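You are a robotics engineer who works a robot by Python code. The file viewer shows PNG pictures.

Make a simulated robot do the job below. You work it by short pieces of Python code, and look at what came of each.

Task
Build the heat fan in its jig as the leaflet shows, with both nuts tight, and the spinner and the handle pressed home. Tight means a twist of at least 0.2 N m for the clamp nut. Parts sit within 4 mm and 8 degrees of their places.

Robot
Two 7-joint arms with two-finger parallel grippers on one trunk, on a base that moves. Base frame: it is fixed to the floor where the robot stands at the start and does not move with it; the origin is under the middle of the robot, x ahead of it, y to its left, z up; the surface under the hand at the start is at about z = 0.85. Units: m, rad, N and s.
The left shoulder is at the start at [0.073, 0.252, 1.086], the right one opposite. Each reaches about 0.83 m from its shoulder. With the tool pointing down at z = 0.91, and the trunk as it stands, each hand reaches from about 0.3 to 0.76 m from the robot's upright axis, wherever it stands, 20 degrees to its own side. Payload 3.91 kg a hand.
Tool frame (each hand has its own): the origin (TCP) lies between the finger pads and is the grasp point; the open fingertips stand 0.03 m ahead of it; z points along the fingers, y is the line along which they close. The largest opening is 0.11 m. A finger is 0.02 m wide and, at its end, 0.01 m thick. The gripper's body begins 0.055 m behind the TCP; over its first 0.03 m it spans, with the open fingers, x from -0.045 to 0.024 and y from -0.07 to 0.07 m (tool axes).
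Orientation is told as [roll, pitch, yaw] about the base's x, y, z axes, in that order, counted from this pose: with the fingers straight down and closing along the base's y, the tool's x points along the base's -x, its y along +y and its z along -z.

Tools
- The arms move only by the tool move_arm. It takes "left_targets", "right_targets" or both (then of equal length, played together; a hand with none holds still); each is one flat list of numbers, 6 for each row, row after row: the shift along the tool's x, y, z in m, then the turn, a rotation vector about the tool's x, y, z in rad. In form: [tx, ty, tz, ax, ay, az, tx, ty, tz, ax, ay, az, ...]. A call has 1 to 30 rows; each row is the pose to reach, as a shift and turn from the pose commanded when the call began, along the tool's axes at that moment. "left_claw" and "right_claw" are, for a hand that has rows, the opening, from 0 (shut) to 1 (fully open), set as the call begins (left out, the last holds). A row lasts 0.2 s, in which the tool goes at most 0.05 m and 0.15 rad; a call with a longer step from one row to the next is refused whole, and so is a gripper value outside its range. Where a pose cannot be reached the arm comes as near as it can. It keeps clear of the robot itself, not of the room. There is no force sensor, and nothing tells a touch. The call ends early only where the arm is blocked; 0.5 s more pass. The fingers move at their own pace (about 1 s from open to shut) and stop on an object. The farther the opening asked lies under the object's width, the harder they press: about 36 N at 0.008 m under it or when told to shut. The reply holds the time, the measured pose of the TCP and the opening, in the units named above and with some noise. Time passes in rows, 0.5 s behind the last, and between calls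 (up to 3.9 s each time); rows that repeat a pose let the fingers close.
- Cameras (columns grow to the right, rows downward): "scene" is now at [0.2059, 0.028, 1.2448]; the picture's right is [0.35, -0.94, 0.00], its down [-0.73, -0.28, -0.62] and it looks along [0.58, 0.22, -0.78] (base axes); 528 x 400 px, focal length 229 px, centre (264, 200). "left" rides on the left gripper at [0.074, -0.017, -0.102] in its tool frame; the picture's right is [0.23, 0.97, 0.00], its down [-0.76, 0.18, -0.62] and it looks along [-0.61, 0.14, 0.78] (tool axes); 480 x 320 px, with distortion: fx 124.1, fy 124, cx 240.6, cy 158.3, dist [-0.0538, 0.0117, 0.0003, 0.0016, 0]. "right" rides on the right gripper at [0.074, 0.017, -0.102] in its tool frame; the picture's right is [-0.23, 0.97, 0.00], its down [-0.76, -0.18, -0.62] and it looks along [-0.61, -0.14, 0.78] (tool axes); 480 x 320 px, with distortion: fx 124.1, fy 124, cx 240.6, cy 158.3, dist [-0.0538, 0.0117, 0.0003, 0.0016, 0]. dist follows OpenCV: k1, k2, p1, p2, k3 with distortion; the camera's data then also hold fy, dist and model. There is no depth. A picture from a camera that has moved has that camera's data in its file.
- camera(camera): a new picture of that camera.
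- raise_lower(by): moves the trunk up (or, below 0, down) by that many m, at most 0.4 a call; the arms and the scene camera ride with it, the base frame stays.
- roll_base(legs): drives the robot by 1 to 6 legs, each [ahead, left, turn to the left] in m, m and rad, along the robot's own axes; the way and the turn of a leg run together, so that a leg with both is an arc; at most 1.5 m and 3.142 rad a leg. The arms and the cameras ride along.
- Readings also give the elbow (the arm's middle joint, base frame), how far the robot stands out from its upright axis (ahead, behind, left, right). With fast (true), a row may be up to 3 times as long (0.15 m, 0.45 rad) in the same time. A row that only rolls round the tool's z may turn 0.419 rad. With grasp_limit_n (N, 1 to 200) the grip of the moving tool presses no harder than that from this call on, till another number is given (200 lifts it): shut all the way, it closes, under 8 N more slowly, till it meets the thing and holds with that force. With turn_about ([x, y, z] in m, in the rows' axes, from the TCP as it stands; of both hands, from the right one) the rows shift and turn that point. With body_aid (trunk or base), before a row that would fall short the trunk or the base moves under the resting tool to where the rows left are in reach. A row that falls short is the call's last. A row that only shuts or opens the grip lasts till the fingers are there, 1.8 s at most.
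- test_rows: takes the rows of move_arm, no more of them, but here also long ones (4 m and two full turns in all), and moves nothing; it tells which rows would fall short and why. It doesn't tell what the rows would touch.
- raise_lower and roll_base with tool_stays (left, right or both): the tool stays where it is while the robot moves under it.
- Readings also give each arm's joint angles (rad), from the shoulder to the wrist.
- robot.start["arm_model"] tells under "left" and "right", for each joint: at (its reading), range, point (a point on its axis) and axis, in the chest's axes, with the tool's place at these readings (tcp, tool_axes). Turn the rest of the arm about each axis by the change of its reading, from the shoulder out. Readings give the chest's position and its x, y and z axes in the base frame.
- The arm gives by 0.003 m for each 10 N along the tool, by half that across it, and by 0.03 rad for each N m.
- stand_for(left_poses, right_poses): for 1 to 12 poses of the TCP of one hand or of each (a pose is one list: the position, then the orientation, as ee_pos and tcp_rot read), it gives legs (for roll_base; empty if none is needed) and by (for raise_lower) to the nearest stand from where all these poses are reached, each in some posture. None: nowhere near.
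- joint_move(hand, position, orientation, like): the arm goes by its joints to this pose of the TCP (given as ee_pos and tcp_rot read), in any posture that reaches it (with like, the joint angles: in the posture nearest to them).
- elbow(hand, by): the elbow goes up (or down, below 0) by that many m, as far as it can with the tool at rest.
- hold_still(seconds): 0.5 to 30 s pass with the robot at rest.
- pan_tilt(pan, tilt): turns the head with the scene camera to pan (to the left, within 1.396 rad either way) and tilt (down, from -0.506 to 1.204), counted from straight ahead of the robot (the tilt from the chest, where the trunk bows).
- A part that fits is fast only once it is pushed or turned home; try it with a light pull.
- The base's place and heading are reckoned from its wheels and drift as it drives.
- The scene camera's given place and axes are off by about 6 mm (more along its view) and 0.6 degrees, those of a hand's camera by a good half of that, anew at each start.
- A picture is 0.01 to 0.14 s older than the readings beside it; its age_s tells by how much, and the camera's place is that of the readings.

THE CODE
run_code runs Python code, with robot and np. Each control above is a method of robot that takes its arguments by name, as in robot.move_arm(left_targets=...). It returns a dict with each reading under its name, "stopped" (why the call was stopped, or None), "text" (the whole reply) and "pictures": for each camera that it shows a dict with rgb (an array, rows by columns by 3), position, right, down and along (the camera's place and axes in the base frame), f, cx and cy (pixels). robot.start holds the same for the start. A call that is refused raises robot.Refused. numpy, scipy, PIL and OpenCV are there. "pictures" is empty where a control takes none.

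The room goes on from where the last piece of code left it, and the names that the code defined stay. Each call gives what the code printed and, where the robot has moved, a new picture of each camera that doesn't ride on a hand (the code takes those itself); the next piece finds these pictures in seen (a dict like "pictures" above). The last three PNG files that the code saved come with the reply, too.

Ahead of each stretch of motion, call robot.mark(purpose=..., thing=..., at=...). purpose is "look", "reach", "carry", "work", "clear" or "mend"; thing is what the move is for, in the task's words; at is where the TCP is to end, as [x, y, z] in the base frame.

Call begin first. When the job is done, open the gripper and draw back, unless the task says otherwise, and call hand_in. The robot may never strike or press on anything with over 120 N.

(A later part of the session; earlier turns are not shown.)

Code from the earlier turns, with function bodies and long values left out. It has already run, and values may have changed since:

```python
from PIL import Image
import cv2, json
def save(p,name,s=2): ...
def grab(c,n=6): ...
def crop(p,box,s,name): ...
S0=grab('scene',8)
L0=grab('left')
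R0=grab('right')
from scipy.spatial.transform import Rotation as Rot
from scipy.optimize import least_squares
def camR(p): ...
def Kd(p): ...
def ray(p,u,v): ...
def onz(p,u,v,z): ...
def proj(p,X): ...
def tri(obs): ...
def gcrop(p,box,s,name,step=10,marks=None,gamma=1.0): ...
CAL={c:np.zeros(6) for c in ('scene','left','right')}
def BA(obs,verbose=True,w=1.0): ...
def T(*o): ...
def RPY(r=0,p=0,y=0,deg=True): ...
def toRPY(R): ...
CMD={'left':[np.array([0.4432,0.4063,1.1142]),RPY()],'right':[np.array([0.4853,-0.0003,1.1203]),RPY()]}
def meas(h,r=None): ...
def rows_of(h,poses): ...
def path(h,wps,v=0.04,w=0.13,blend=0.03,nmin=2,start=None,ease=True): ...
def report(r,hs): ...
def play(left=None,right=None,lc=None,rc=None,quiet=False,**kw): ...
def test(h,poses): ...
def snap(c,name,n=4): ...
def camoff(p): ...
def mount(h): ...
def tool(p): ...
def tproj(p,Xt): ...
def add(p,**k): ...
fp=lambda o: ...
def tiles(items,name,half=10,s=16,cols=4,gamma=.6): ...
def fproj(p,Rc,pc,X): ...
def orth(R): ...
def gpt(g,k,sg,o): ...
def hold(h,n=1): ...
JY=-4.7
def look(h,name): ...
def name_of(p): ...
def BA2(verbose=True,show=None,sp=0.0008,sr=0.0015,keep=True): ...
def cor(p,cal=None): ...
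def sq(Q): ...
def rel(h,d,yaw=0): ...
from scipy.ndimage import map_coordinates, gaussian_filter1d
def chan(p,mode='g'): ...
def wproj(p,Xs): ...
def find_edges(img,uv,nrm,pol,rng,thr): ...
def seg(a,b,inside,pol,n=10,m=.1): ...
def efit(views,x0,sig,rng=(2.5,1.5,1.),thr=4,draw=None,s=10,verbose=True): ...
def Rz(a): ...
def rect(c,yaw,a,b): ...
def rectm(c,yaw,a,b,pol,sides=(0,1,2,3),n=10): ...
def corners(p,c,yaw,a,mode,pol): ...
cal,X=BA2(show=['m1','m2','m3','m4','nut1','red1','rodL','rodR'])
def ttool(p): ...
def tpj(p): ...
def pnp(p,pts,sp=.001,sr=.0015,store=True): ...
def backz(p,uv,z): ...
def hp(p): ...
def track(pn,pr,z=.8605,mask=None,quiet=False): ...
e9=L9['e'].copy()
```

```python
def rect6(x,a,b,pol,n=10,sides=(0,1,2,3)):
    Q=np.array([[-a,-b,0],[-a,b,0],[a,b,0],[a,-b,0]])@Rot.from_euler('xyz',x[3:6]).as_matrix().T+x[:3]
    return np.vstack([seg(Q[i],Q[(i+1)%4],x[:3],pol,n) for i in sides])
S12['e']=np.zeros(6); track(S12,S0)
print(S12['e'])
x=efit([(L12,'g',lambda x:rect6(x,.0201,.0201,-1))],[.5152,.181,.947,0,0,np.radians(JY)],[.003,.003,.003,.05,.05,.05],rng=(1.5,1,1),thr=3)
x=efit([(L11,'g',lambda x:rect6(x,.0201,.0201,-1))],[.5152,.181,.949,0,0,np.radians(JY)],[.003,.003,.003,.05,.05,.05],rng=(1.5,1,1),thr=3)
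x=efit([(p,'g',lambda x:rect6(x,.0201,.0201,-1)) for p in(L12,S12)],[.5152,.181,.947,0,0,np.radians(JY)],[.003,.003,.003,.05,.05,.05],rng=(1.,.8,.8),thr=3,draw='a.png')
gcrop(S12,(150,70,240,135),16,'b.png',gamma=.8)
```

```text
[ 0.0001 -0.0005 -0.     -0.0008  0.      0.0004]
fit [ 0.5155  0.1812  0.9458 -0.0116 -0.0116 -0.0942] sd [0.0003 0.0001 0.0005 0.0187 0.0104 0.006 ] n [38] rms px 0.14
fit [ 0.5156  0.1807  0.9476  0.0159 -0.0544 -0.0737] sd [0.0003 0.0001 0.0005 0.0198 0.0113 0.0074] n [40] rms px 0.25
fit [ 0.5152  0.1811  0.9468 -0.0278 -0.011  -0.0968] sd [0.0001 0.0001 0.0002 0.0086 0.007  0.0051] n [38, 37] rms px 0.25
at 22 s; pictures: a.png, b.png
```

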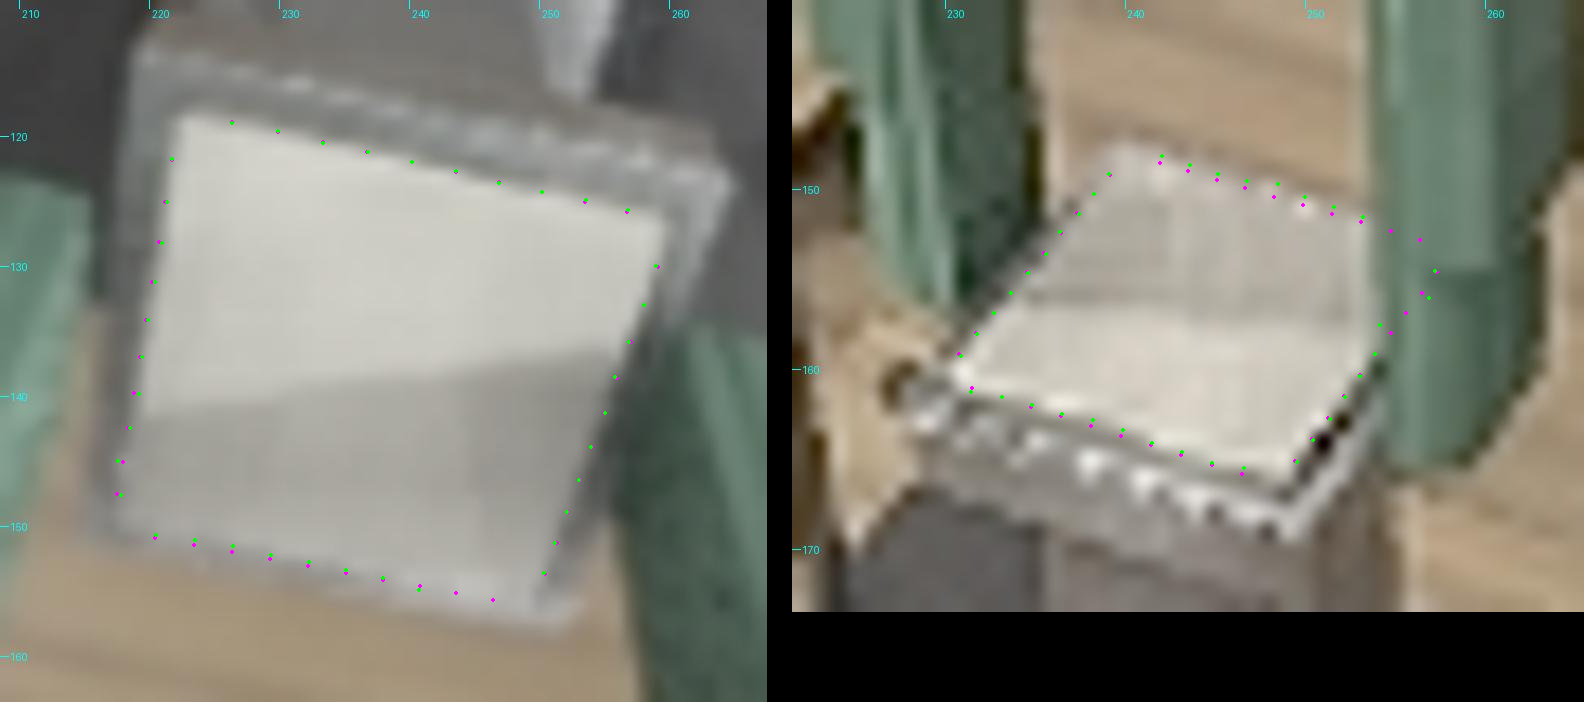

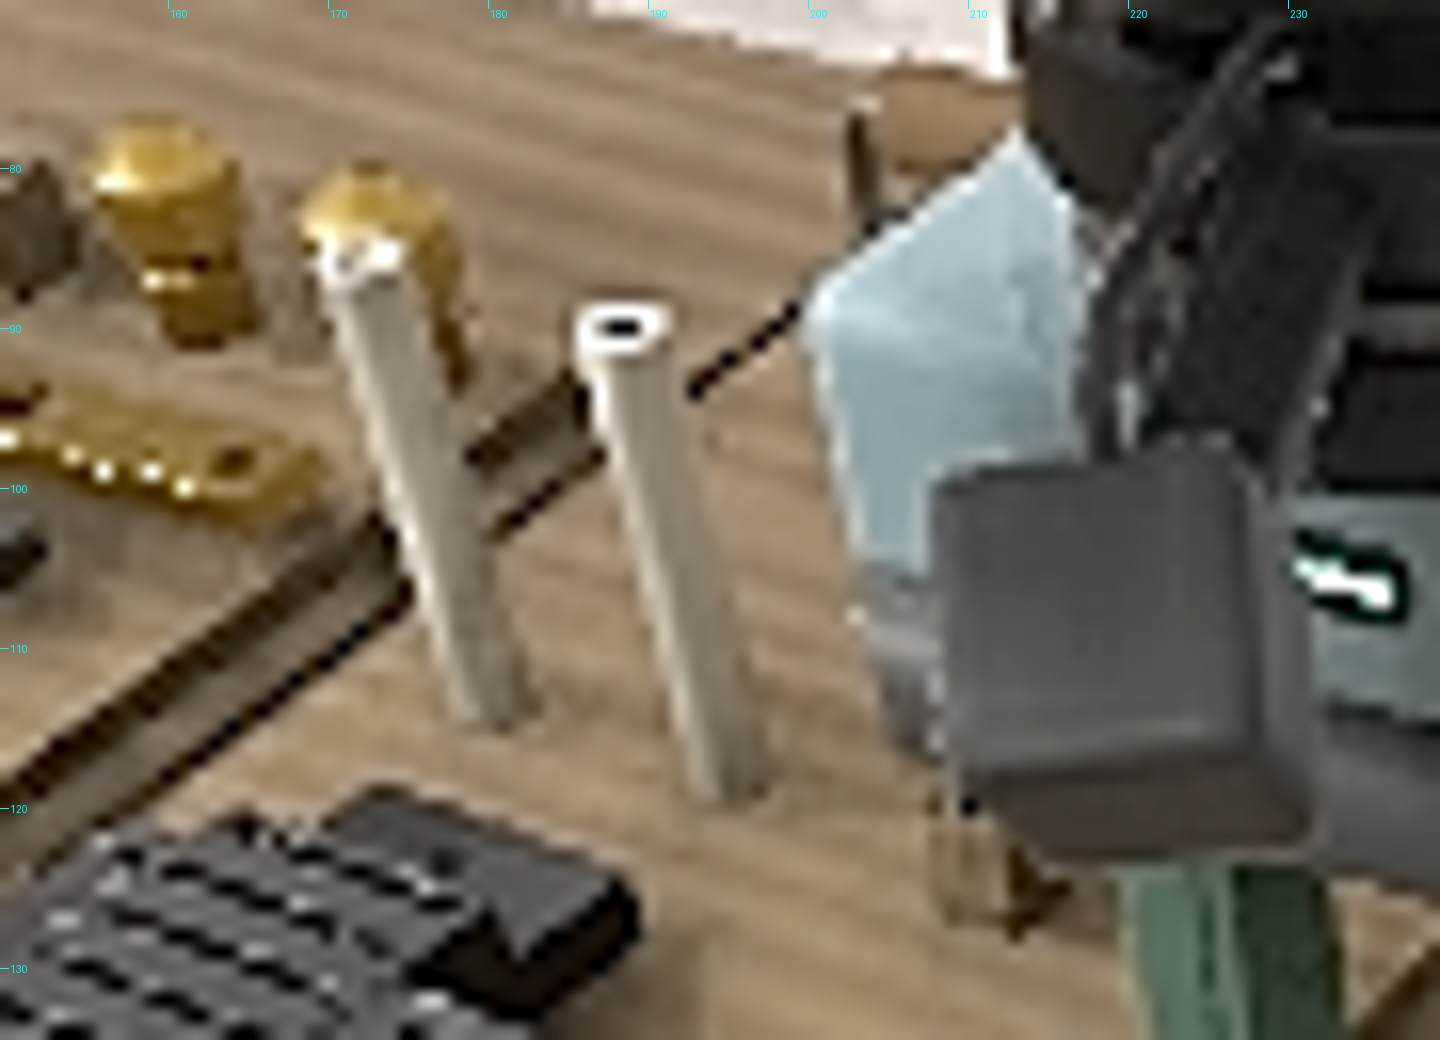

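```python
print('handle legs',T((S0,210.5,119),(R0,360.3,140),(L0,211,167.5)),T((S0,225.5,124),(R0,345.3,141.5),(L0,198,164)))
print('handle top R',T((S0,217.5,79),(R0,377.5,164.5)))
o,w=ray(cor(S0),203.7,76.5); print([o+w*(x-o[0])/w[0] for x in(.69,.70,.71)])
print('sleeve feet',onz(cor(S0),180.3,113.5,.86),onz(cor(R0),389.7,136.3,.86),onz(cor(S0),195.2,118,.86),onz(cor(R0),374,138,.86))
for pitch in (0,-15,-25,-35):
    for yaw in (15,):
        for y in (.425,.476):
            print(pitch,yaw,y,end=' ');test('left',[(np.array([.55,.3,1.06]),RPY(0,pitch/2,0)),(np.array([.71,y,1.06]),RPY(0,pitch,yaw)),(np.array([.70,y,.95]),RPY(0,pitch,yaw))])
print(RPY(0,-25,0))
```

```text
handle legs (array([0.6923, 0.3609, 0.8853]), [array([0.5, 0.1]), array([ 0.4, -0. ]), array([ 0.1, -0.1])]) (array([0.6892, 0.3142, 0.8824]), [array([0.4, 0. ]), array([ 0.4, -0.1]), array([ 0.1, -0. ])])
handle top R (array([0.6883, 0.319 , 0.9996]), [array([-0., -0.]), array([-0., -0.])])
[array([0.69  , 0.3562, 0.9988]), array([0.7   , 0.363 , 0.9938]), array([0.71  , 0.3698, 0.9888])]
sleeve feet [0.721  0.4856 0.86  ] [0.72  0.484 0.86 ] [0.7155 0.4308 0.86  ] [0.715  0.4309 0.86  ]
0 15 0.425 left hand would fall short: row 2, 3 (row 2: joint 2 at its end (1 is at the shoulder); short by 0.071 m and 0.087 rad; no clear posture reaches the last pose from here; it does with the base 0.1 m ahead and 0.0 to the left; it does with the tool turned by [0.454, -0.262, 0.0] rad about the base axes; with body_aid the robot looks for a place from which the rows are in reach)
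0 15 0.476 left hand would fall short: row 2, 3 (row 2: joint 2 at its end (1 is at the shoulder); short by 0.08 m and 0.087 rad; no clear posture reaches the last pose from here; it does with the base 0.1 m ahead and 0.0 to the left; it does with the tool turned by [0.454, -0.262, 0.0] rad about the base axes; with body_aid the robot looks for a place from which the rows are in reach)
-15 15 0.425 left hand would fall short: row 2 (row 2: joint 2 at its end (1 is at the shoulder); short by 0.006 m and 0.0 rad; another posture of the arm reaches the last pose; with body_aid the robot looks for a place from which the rows are in reach)
-15 15 0.476 left hand would fall short: row 2 (row 2: joint 2 at its end (1 is at the shoulder); short by 0.012 m and 0.017 rad; another posture of the arm reaches the last pose; with body_aid the robot looks for a place from which the rows are in reach)
-25 15 0.425 every row is in reach
-25 15 0.476 every row is in reach
-35 15 0.425 every row is in reach
-35 15 0.476 every row is in reach
[[-0.9063  0.      0.4226]
 [ 0.      1.      0.    ]
 [-0.4226  0.     -0.9063]]
at 22 s; pictures: scene
```

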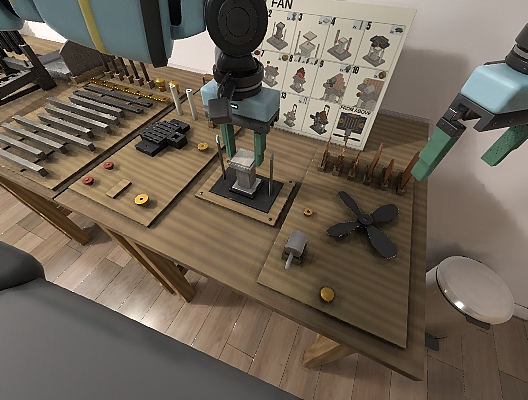

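```python
def tcp_for(pt,R,off): return np.array(pt)-R@np.array(off)
Rs=RPY(0,-30,-8)
g2=tcp_for([.7153,.431,.937],Rs,[0,0,.02])
pre=g2+[-.022,.003,.03]
print(g2,pre)
c=CMD['left'][0]
pl=path('left',[([c[0],c[1],1.035],None),([.55,.33,1.05],RPY(0,-15,-6)),([.62,.435,1.02],Rs),(pre,Rs)],blend=.04)
test('left',pl+[(g2,Rs)])
robot.mark(purpose='reach',thing='sleeve',at=g2.tolist())
r=play(left=pl,lc=0.034)
look('left','L13');snap('scene','S13')
save(L13,'a.png',3)
gcrop(L13,(130,50,330,190),8,'b.png',marks=proj(cor(L13),list(X.values())),gamma=.8)
gcrop(S13,(140,30,250,135),13,'c.png',gamma=.8)
```

```text
[0.7054 0.4324 0.9543] [0.6834 0.4354 0.9843]
every row is in reach
left pos [0.6817 0.4348 0.9838] err mm [-1.7 -0.6 -0.5] rot err [ 0.002 -0.002 -0.002] open 0.0344 q [-0.66, 2.211, 1.143, 1.253, 1.742, -1.005, 0.15]
t 25.1 stopped None chest [0.0567, -0.0005, 1.095] base [0.0029, -0.0006, -0.0]
L13 tool [0.6816 0.4359 0.984 ] [  0.01 -29.99  -8.24] cmd-err mm [-1.8  0.6 -0.4] rot [ 0.0002  0.0001 -0.0041]
at 25 s; pictures: scene, a.png, b.png, c.png
```

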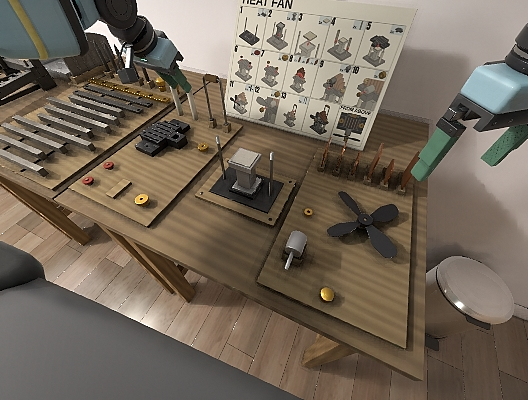

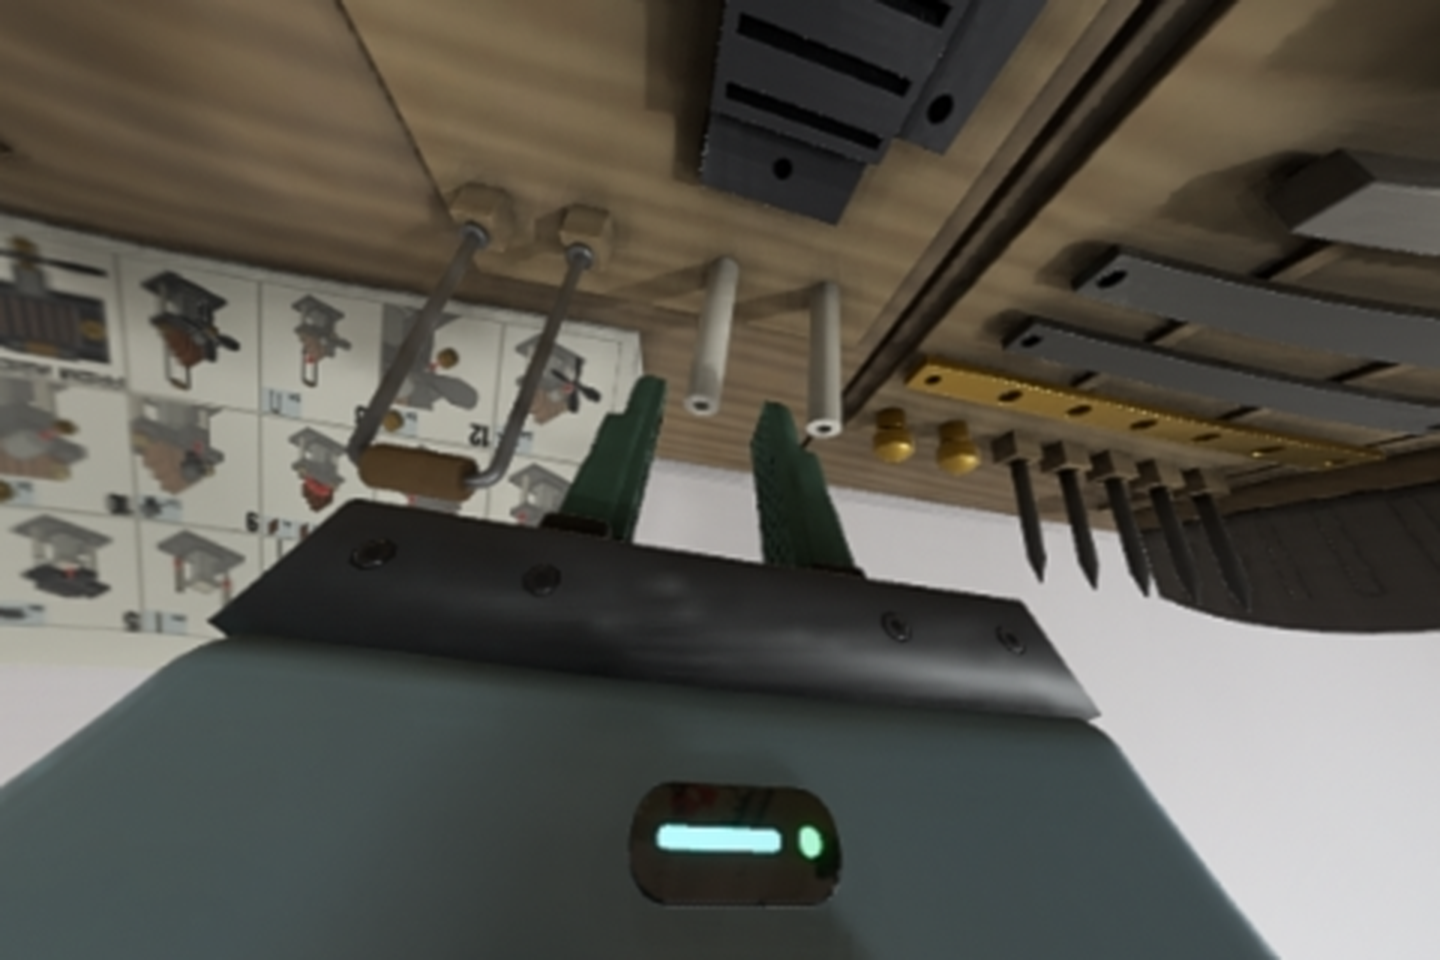

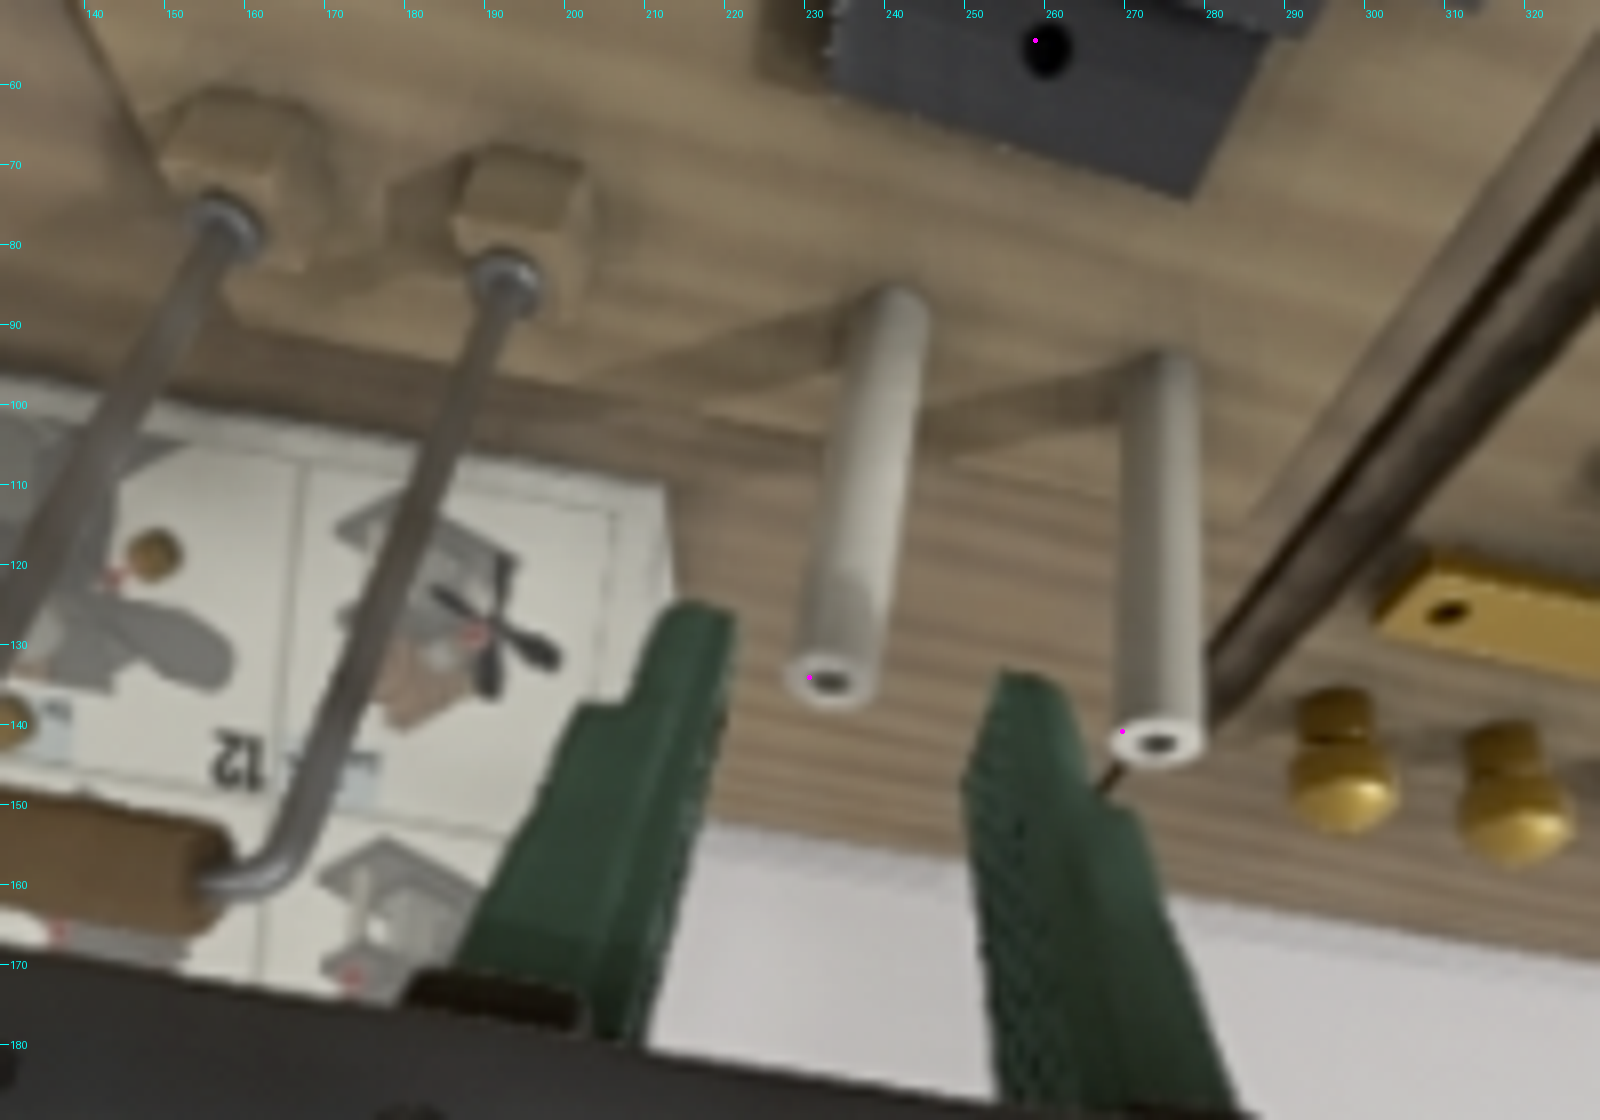

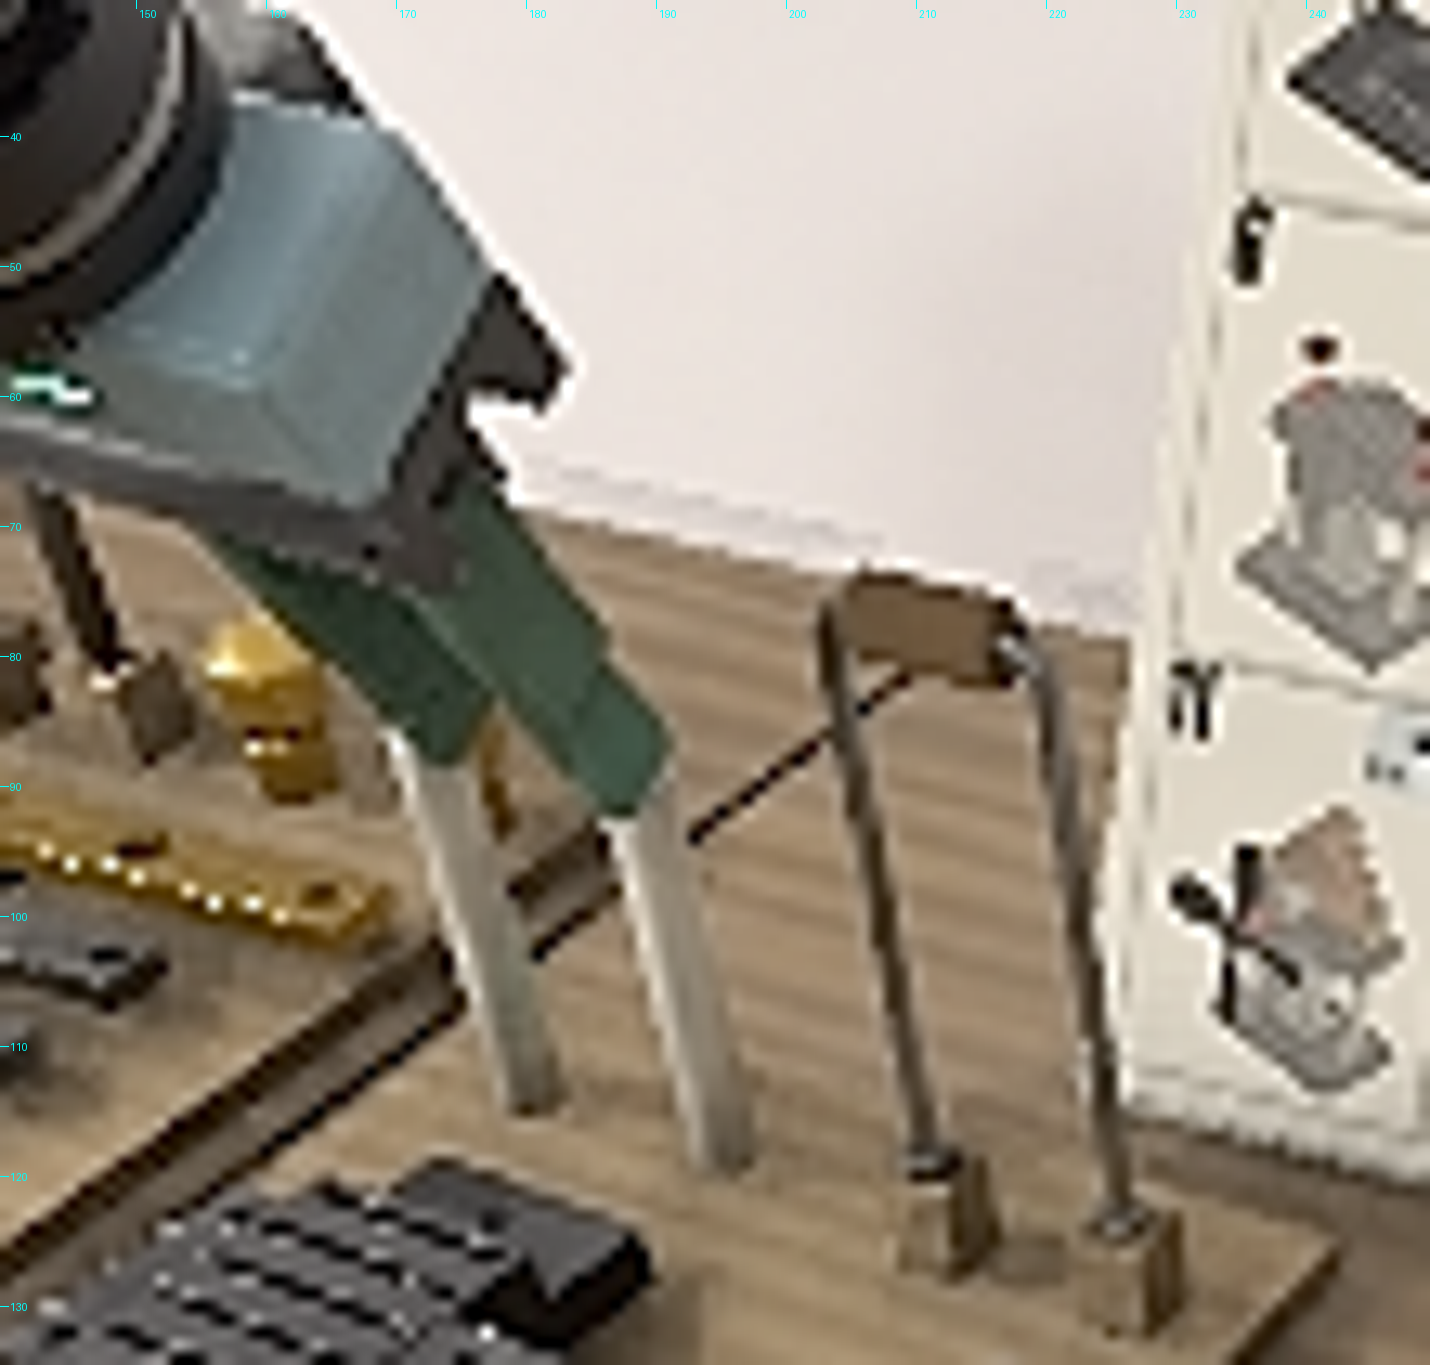

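```python
add(L13,sl2=(233.1,134.6),sl1=(274.3,142.4),hole2=(260.4,55.5),hR=(157.3,77.6),hL=(192.8,84.9))
add(S0,hL=(210.7,119.3),hR=(225.6,124)); add(R0,hL=(360.3,140),hR=(345.3,141.5))
import time; t0=time.time()
cal,X=BA2(show=['sl1','sl2','hole1','hole2','hL','hR','rodL','rodR','FL','FR','BL','BR']); CAL.update(cal); print(time.time()-t0)
print('top L corner',T((S0,203.7,77),(L13,165,159.5)))
# leaflet plane
BLc=T((S0,225.3,115.5),(L13,212.3,110.3)); print(BLc)
def rectify(p,o,eu,ev,W,H,res):
    uu,vv=np.meshgrid(np.arange(int(W/res))*res,np.arange(int(H/res))*res)
    Xs=o+uu.reshape(-1,1)*eu+vv.reshape(-1,1)*ev; w=wproj(p,Xs).reshape(uu.shape+(2,)).astype(np.float32)
    return cv2.remap(p['rgb'],w[...,0],w[...,1],cv2.INTER_CUBIC)
BRc=T((S0,362,151),(R0,241.8,166))[0]; eu=BRc-BLc[0]; eu[2]=0; Wd=np.linalg.norm(eu); eu/=Wd; nb=np.cross([0,0,1],eu); print(Wd,nb)
print(T((S1,248.3,84.5),(L13,159,145)))
t=np.radians(14); up=np.array([0,0,1])*np.cos(t)+nb*np.sin(t)
LEAF=(BLc[0]+up*.30,eu,-up,Wd,.31)
Image.fromarray(rectify(L13,*LEAF,.00027)).save('a.png')
Image.fromarray(rectify(S1,*LEAF,.00027)).save('b.png')
```

```text
S0 shift mm [ 0.1  0.  -0. ] rot [-0.0001 -0.0002 -0.0004]
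L0 shift mm [-0.4  0.6  0.3] rot [ 0.0004  0.0006 -0.0005]
R0 shift mm [0.6 0.7 0.5] rot [ 0.0004 -0.0007  0.0002]
L1 shift mm [0.3 0.1 0.2] rot [ 0.0006  0.0006 -0.    ]
R1 shift mm [ 0.5  0.3 -0.1] rot [0.0007 0.0002 0.0002]
L4 shift mm [ 0.3 -0.9  0.2] rot [0.0004 0.0003 0.0017]
L5 shift mm [-0.3 -0.7 -0.3] rot [-0.0003 -0.0001  0.0008]
L8 shift mm [-1.1  0.   0. ] rot [-0.      0.0004  0.0001]
L9 shift mm [-0.2 -0.1 -0.3] rot [-0.002  -0.0016 -0.0014]
L2 shift mm [0.1 0.1 0.4] rot [-0.0002 -0.0004 -0.0001]
L6 shift mm [ 0.2  0.7 -0.2] rot [ 0.0004 -0.0002  0.0003]
L13 shift mm [-0.1 -1.  -0.6] rot [ 0.0003  0.0004 -0.001 ]
scene [-0.     -0.0007  0.0074  0.0028  0.0081  0.0046] sd [0.0013 0.0015 0.0016 0.0027 0.0025 0.0019]
left [ 0.0037  0.0008  0.01   -0.0019  0.0016 -0.0019] sd [0.0002 0.0008 0.0012 0.0022 0.0013 0.0011]
right [ 0.0039  0.0006 -0.003  -0.0051  0.006   0.0023] sd [0.0003 0.0008 0.0013 0.0022 0.0015 0.0012]
g [ 0.0234 -0.0659  0.0464  0.0255  0.0097  0.0011  0.0288  0.    ] cost 93.95731482176572 426
FL [0.4663 0.2673 0.8612] [0.8 0.4 1.4] (0.1 -0.0) (0.4 0.0) (0.0 -0.1) (-0.0 -0.2) (0.1 0.0) (0.2 -0.1) (-0.2 0.1) (0.1 0.1) (-0.2 0.2)
FR [0.4537 0.1058 0.8607] [0.8 0.4 1.4] (-0.1 -0.1) (0.3 -0.1) (0.1 0.1) (-0.0 -0.1) (0.1 0.1) (0.0 0.2) (-0.2 -0.2) (-0.2 -0.1)
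BR [0.5642 0.0967 0.8623] [0.9 0.5 1.5] (0.0 -0.1) (0.3 -0.2) (0.0 -0.2) (-0.0 -0.1) (0.0 -0.1) (0.0 0.2) (-0.3 0.2)
BL [0.5777 0.2584 0.8607] [0.9 0.5 1.4] (-0.1 0.2) (0.1 -0.3) (0.0 -0.1) (-0.0 0.1) (-0.2 0.3)
rodL [0.5206 0.2382 0.9768] [0.8 0.4 1.3] (0.1 -0.0) (0.0 0.4) (-0.0 -0.2) (-0.1 0.2) (-0.1 -0.2) (0.3 -0.1)
rodR [0.5113 0.126  0.9779] [0.7 0.4 1.3] (0.1 0.1) (-0.6 -0.0) (0.1 0.3) (-0.1 0.0) (-0.1 0.1) (0.1 -0.0) (0.2 -0.2)
sl1 [0.7164 0.4817 0.9458] [1.4 1.  1.5] (-0.5 -0.1) (-0.1 0.2) (-0.1 -0.1)
sl2 [0.7111 0.4267 0.9459] [1.2 0.7 1.4] (-0.2 0.2) (-0.2 -0.3) (-0.0 0.3)
hole1 [0.5447 0.4644 0.8751] [0.9 0.9 1.5] (-0.2 -0.1) (-0.1 -0.3) (-0.2 0.1) (-0.2 -0.1) (0.3 0.1)
hole2 [0.6536 0.4467 0.8769] [1.  0.6 1.5] (0.2 0.9) (0.1 -0.2) (0.5 -0.0) (0.1 0.1) (-0.5 -0.0) (0.3 0.0) (-0.1 0.1)
hR [0.6899 0.3142 0.8835] [1.1 0.7 1.5] (0.5 -0.2) (0.3 0.1) (0.1 -0.2)
hL [0.6947 0.3624 0.8844] [1.1 0.7 1.5] (0.4 -0.2) (0.2 0.2) (0.1 -0.2)
9.218321084976196
top L corner (array([0.6973, 0.3617, 0.9945]), [array([0. , 0.1]), array([0. , 0.2])])
(array([0.7836, 0.368 , 0.8449]), [array([ 0.1, -0.3]), array([ 0.1, -0.5])])
0.4182592785586984 [ 0.9952 -0.0976  0.    ]
(array([0.7859, 0.2863, 0.9451]), [array([-0.1,  1.6]), array([-0.1,  2.1])])
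at 25 s; pictures: a.png, b.png
```

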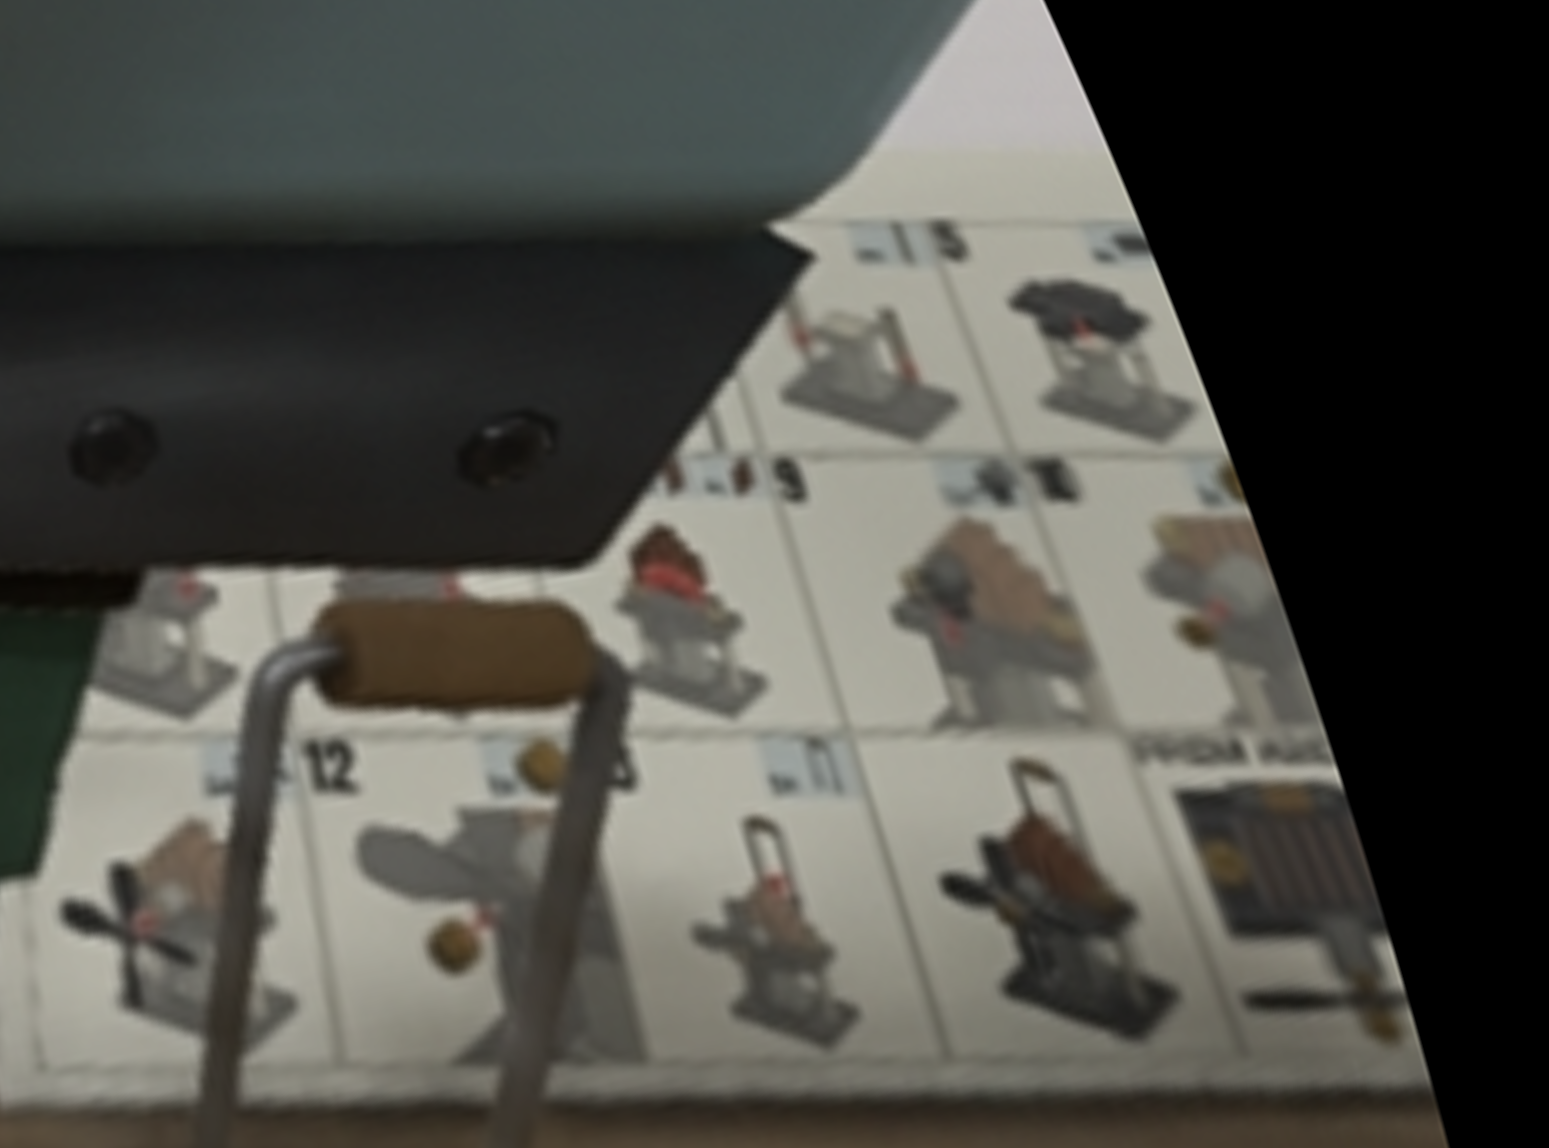

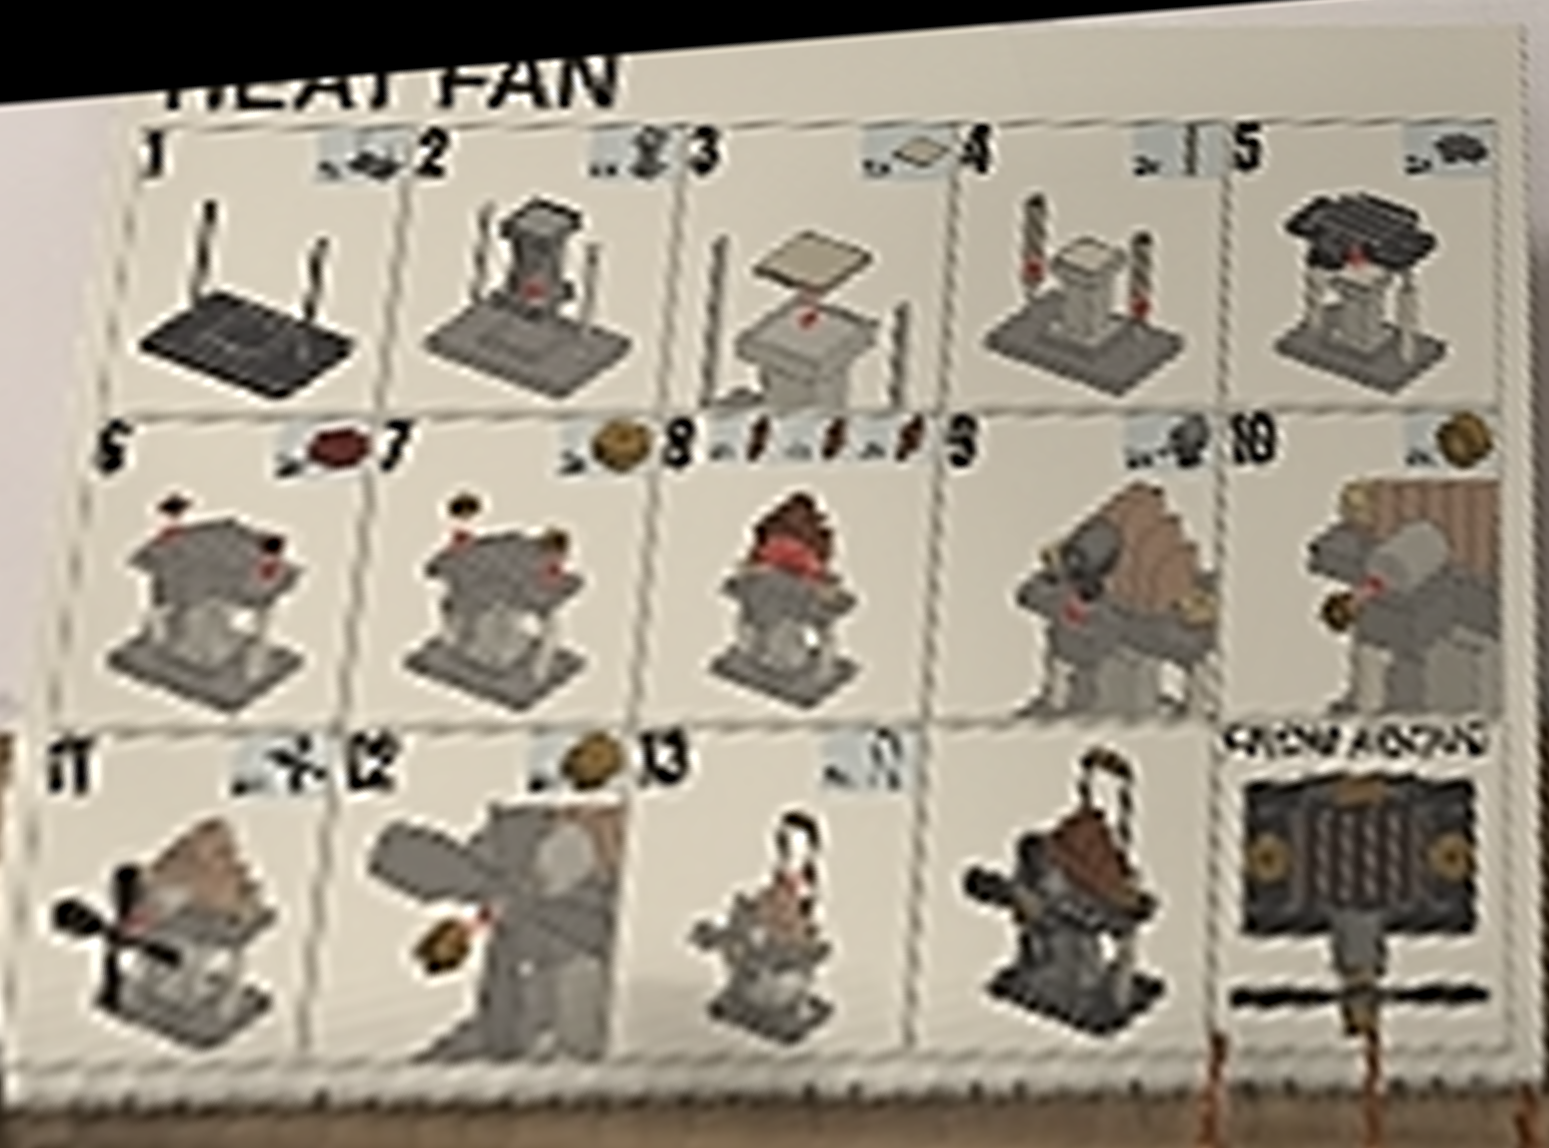

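```python
sat=lambda a:200*(a[...,0]-a[...,2])/(a[...,0]+a[...,2]+10)
def cyl(cam,a,b,r,pol,n=12,m=.08):
    a,b=np.array(a,float),np.array(b,float); ax=(b-a)/np.linalg.norm(b-a); v=cam-a; v-=ax*(v@ax); d=np.linalg.norm(v); v/=d; nn=np.cross(ax,v); k=r/d
    return np.vstack([np.c_[(lambda S:S[:,:6])(seg(a+o,b+o,a,pol,n,m)),(a+np.linspace(m,1-m,n)[:,None]*(b-a)),np.full(n,pol)] for o in (r*(k*v+np.sqrt(1-k*k)*nn),r*(k*v-np.sqrt(1-k*k)*nn))])
def circ(c,r,pol,R=np.eye(3),a0=0,a1=2*np.pi,n=24):
    t=np.linspace(a0,a1,n,endpoint=(a1-a0<6.2)); f=lambda t:np.array(c)+r*np.c_[np.cos(t),np.sin(t),0*t]@R.T
    return np.c_[f(t),f(t+1e-3),np.tile(c,(n,1)),np.full(n,pol)]
cp=lambda p:cor(p)['position']
for k in ('sl2','sl1'):
    x=efit([(p,sat,(lambda p:lambda x:cyl(cp(p),[x[0],x[1],.862],[x[2],x[3],.944],x[4],1))(p)) for p in (L13,S0,R0)],[*X[k][:2],*X[k][:2],.007],[.003]*4+[.001],thr=2,draw='a.png' if k=='sl2' else 'b.png')
print(onz(cor(L13),241.7,85.2,.86),onz(cor(L13),275.2,93.2,.86))
```

```text
fit [0.7107 0.4277 0.7128 0.4279 0.0072] sd [0.0005 0.0002 0.0004 0.0002 0.0001] n [24, 22, 23] rms px 0.48
fit [0.7143 0.4814 0.7207 0.4843 0.0069] sd [0.0007 0.0004 0.0007 0.0003 0.0001] n [23, 24, 22] rms px 0.51
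[0.7055 0.4278 0.86  ] [0.7114 0.4811 0.86  ]
at 25 s; pictures: a.png, b.png
```

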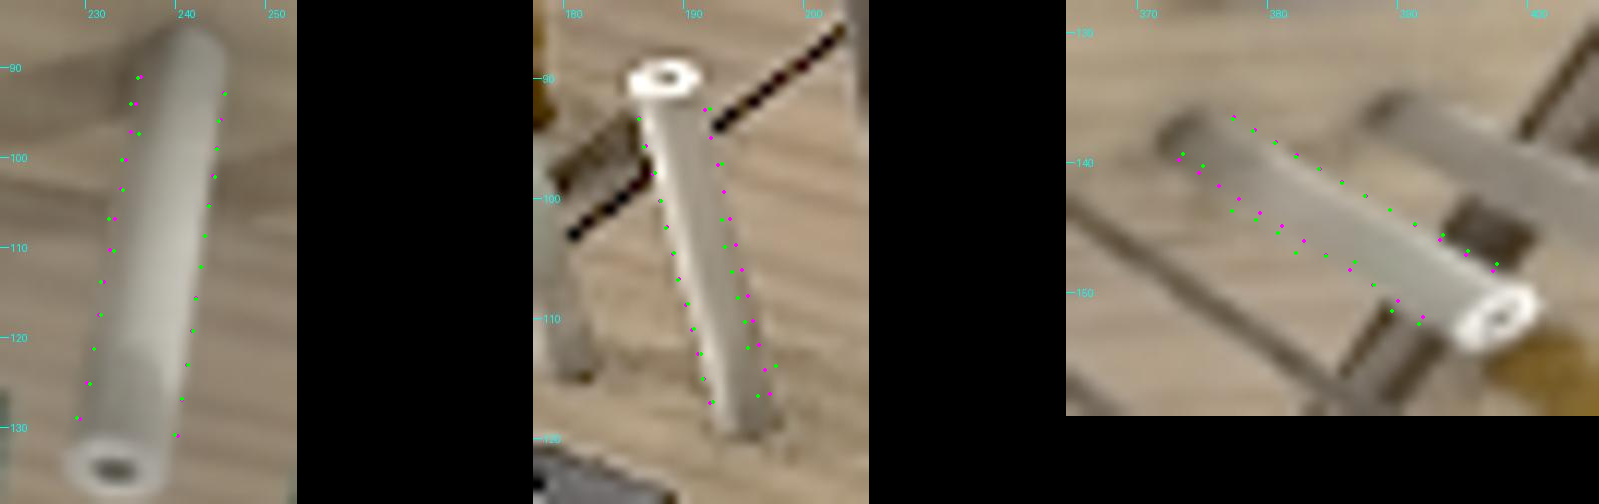

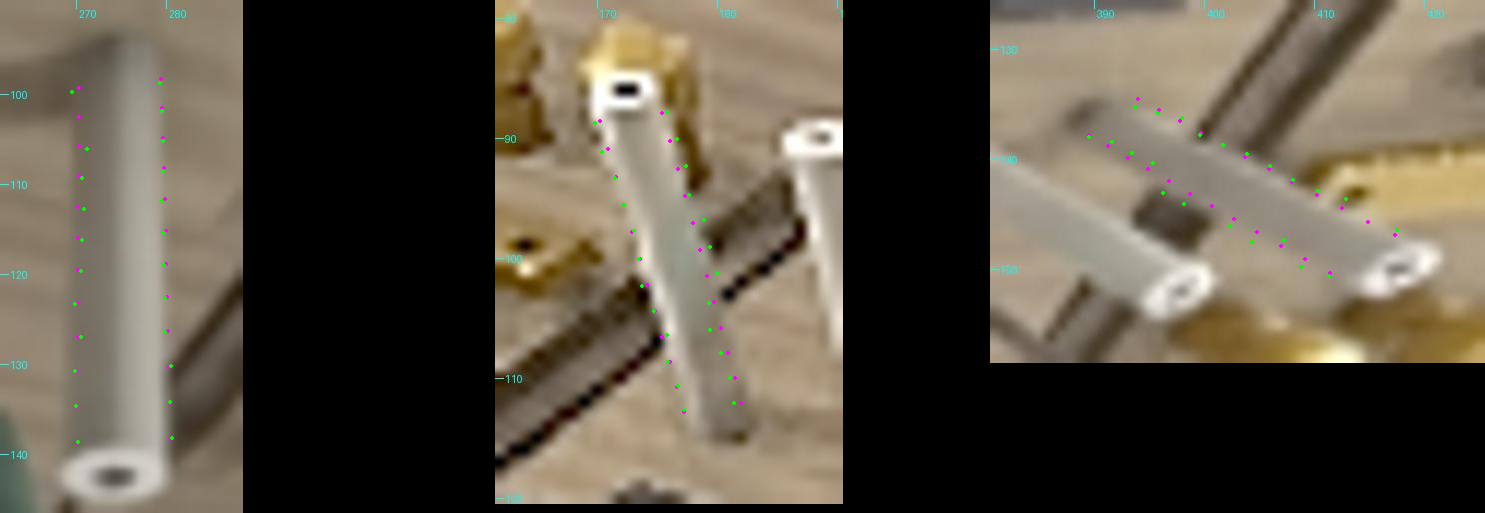

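```python
g2=tcp_for([.712,.4272,.939],Rs,[0,0,.02])+[.001,.0003,.0005]
robot.mark(purpose='reach',thing='sleeve',at=g2.tolist())
r=play(left=path('left',[(g2+[-.008,0,.012],Rs),(g2,Rs)],v=.015))
look('left','L14'); track(L14,L13)
gcrop(L14,(180,60,300,180),12,'a.png',marks=proj(cor(L14),list(X.values())),gamma=.8)
```

```text
left pos [0.7026 0.4297 0.9556] err mm [-0.5  0.8 -1.2] rot err [ 0.002 -0.002 -0.002] open 0.0344 q [-0.731, 2.274, 1.143, 1.162, 1.765, -0.949, 0.122]
t 26.1 stopped None chest [0.0568, -0.0004, 1.095] base [0.0029, -0.0006, -0.0]
L14 tool [0.7023 0.4294 0.9554] [  0.12 -29.98  -8.32] cmd-err mm [-0.8  0.5 -1.5] rot [ 0.0018  0.     -0.0045]
L14 true tool [0.7013 0.429  0.9571] [  0.35 -29.96  -8.49] moved mm [ 19.75  -5.84 -26.24] minus cmd [-1.8  0.1  0.3] n 24538 med 1.18
at 26 s; pictures: scene, a.png
```

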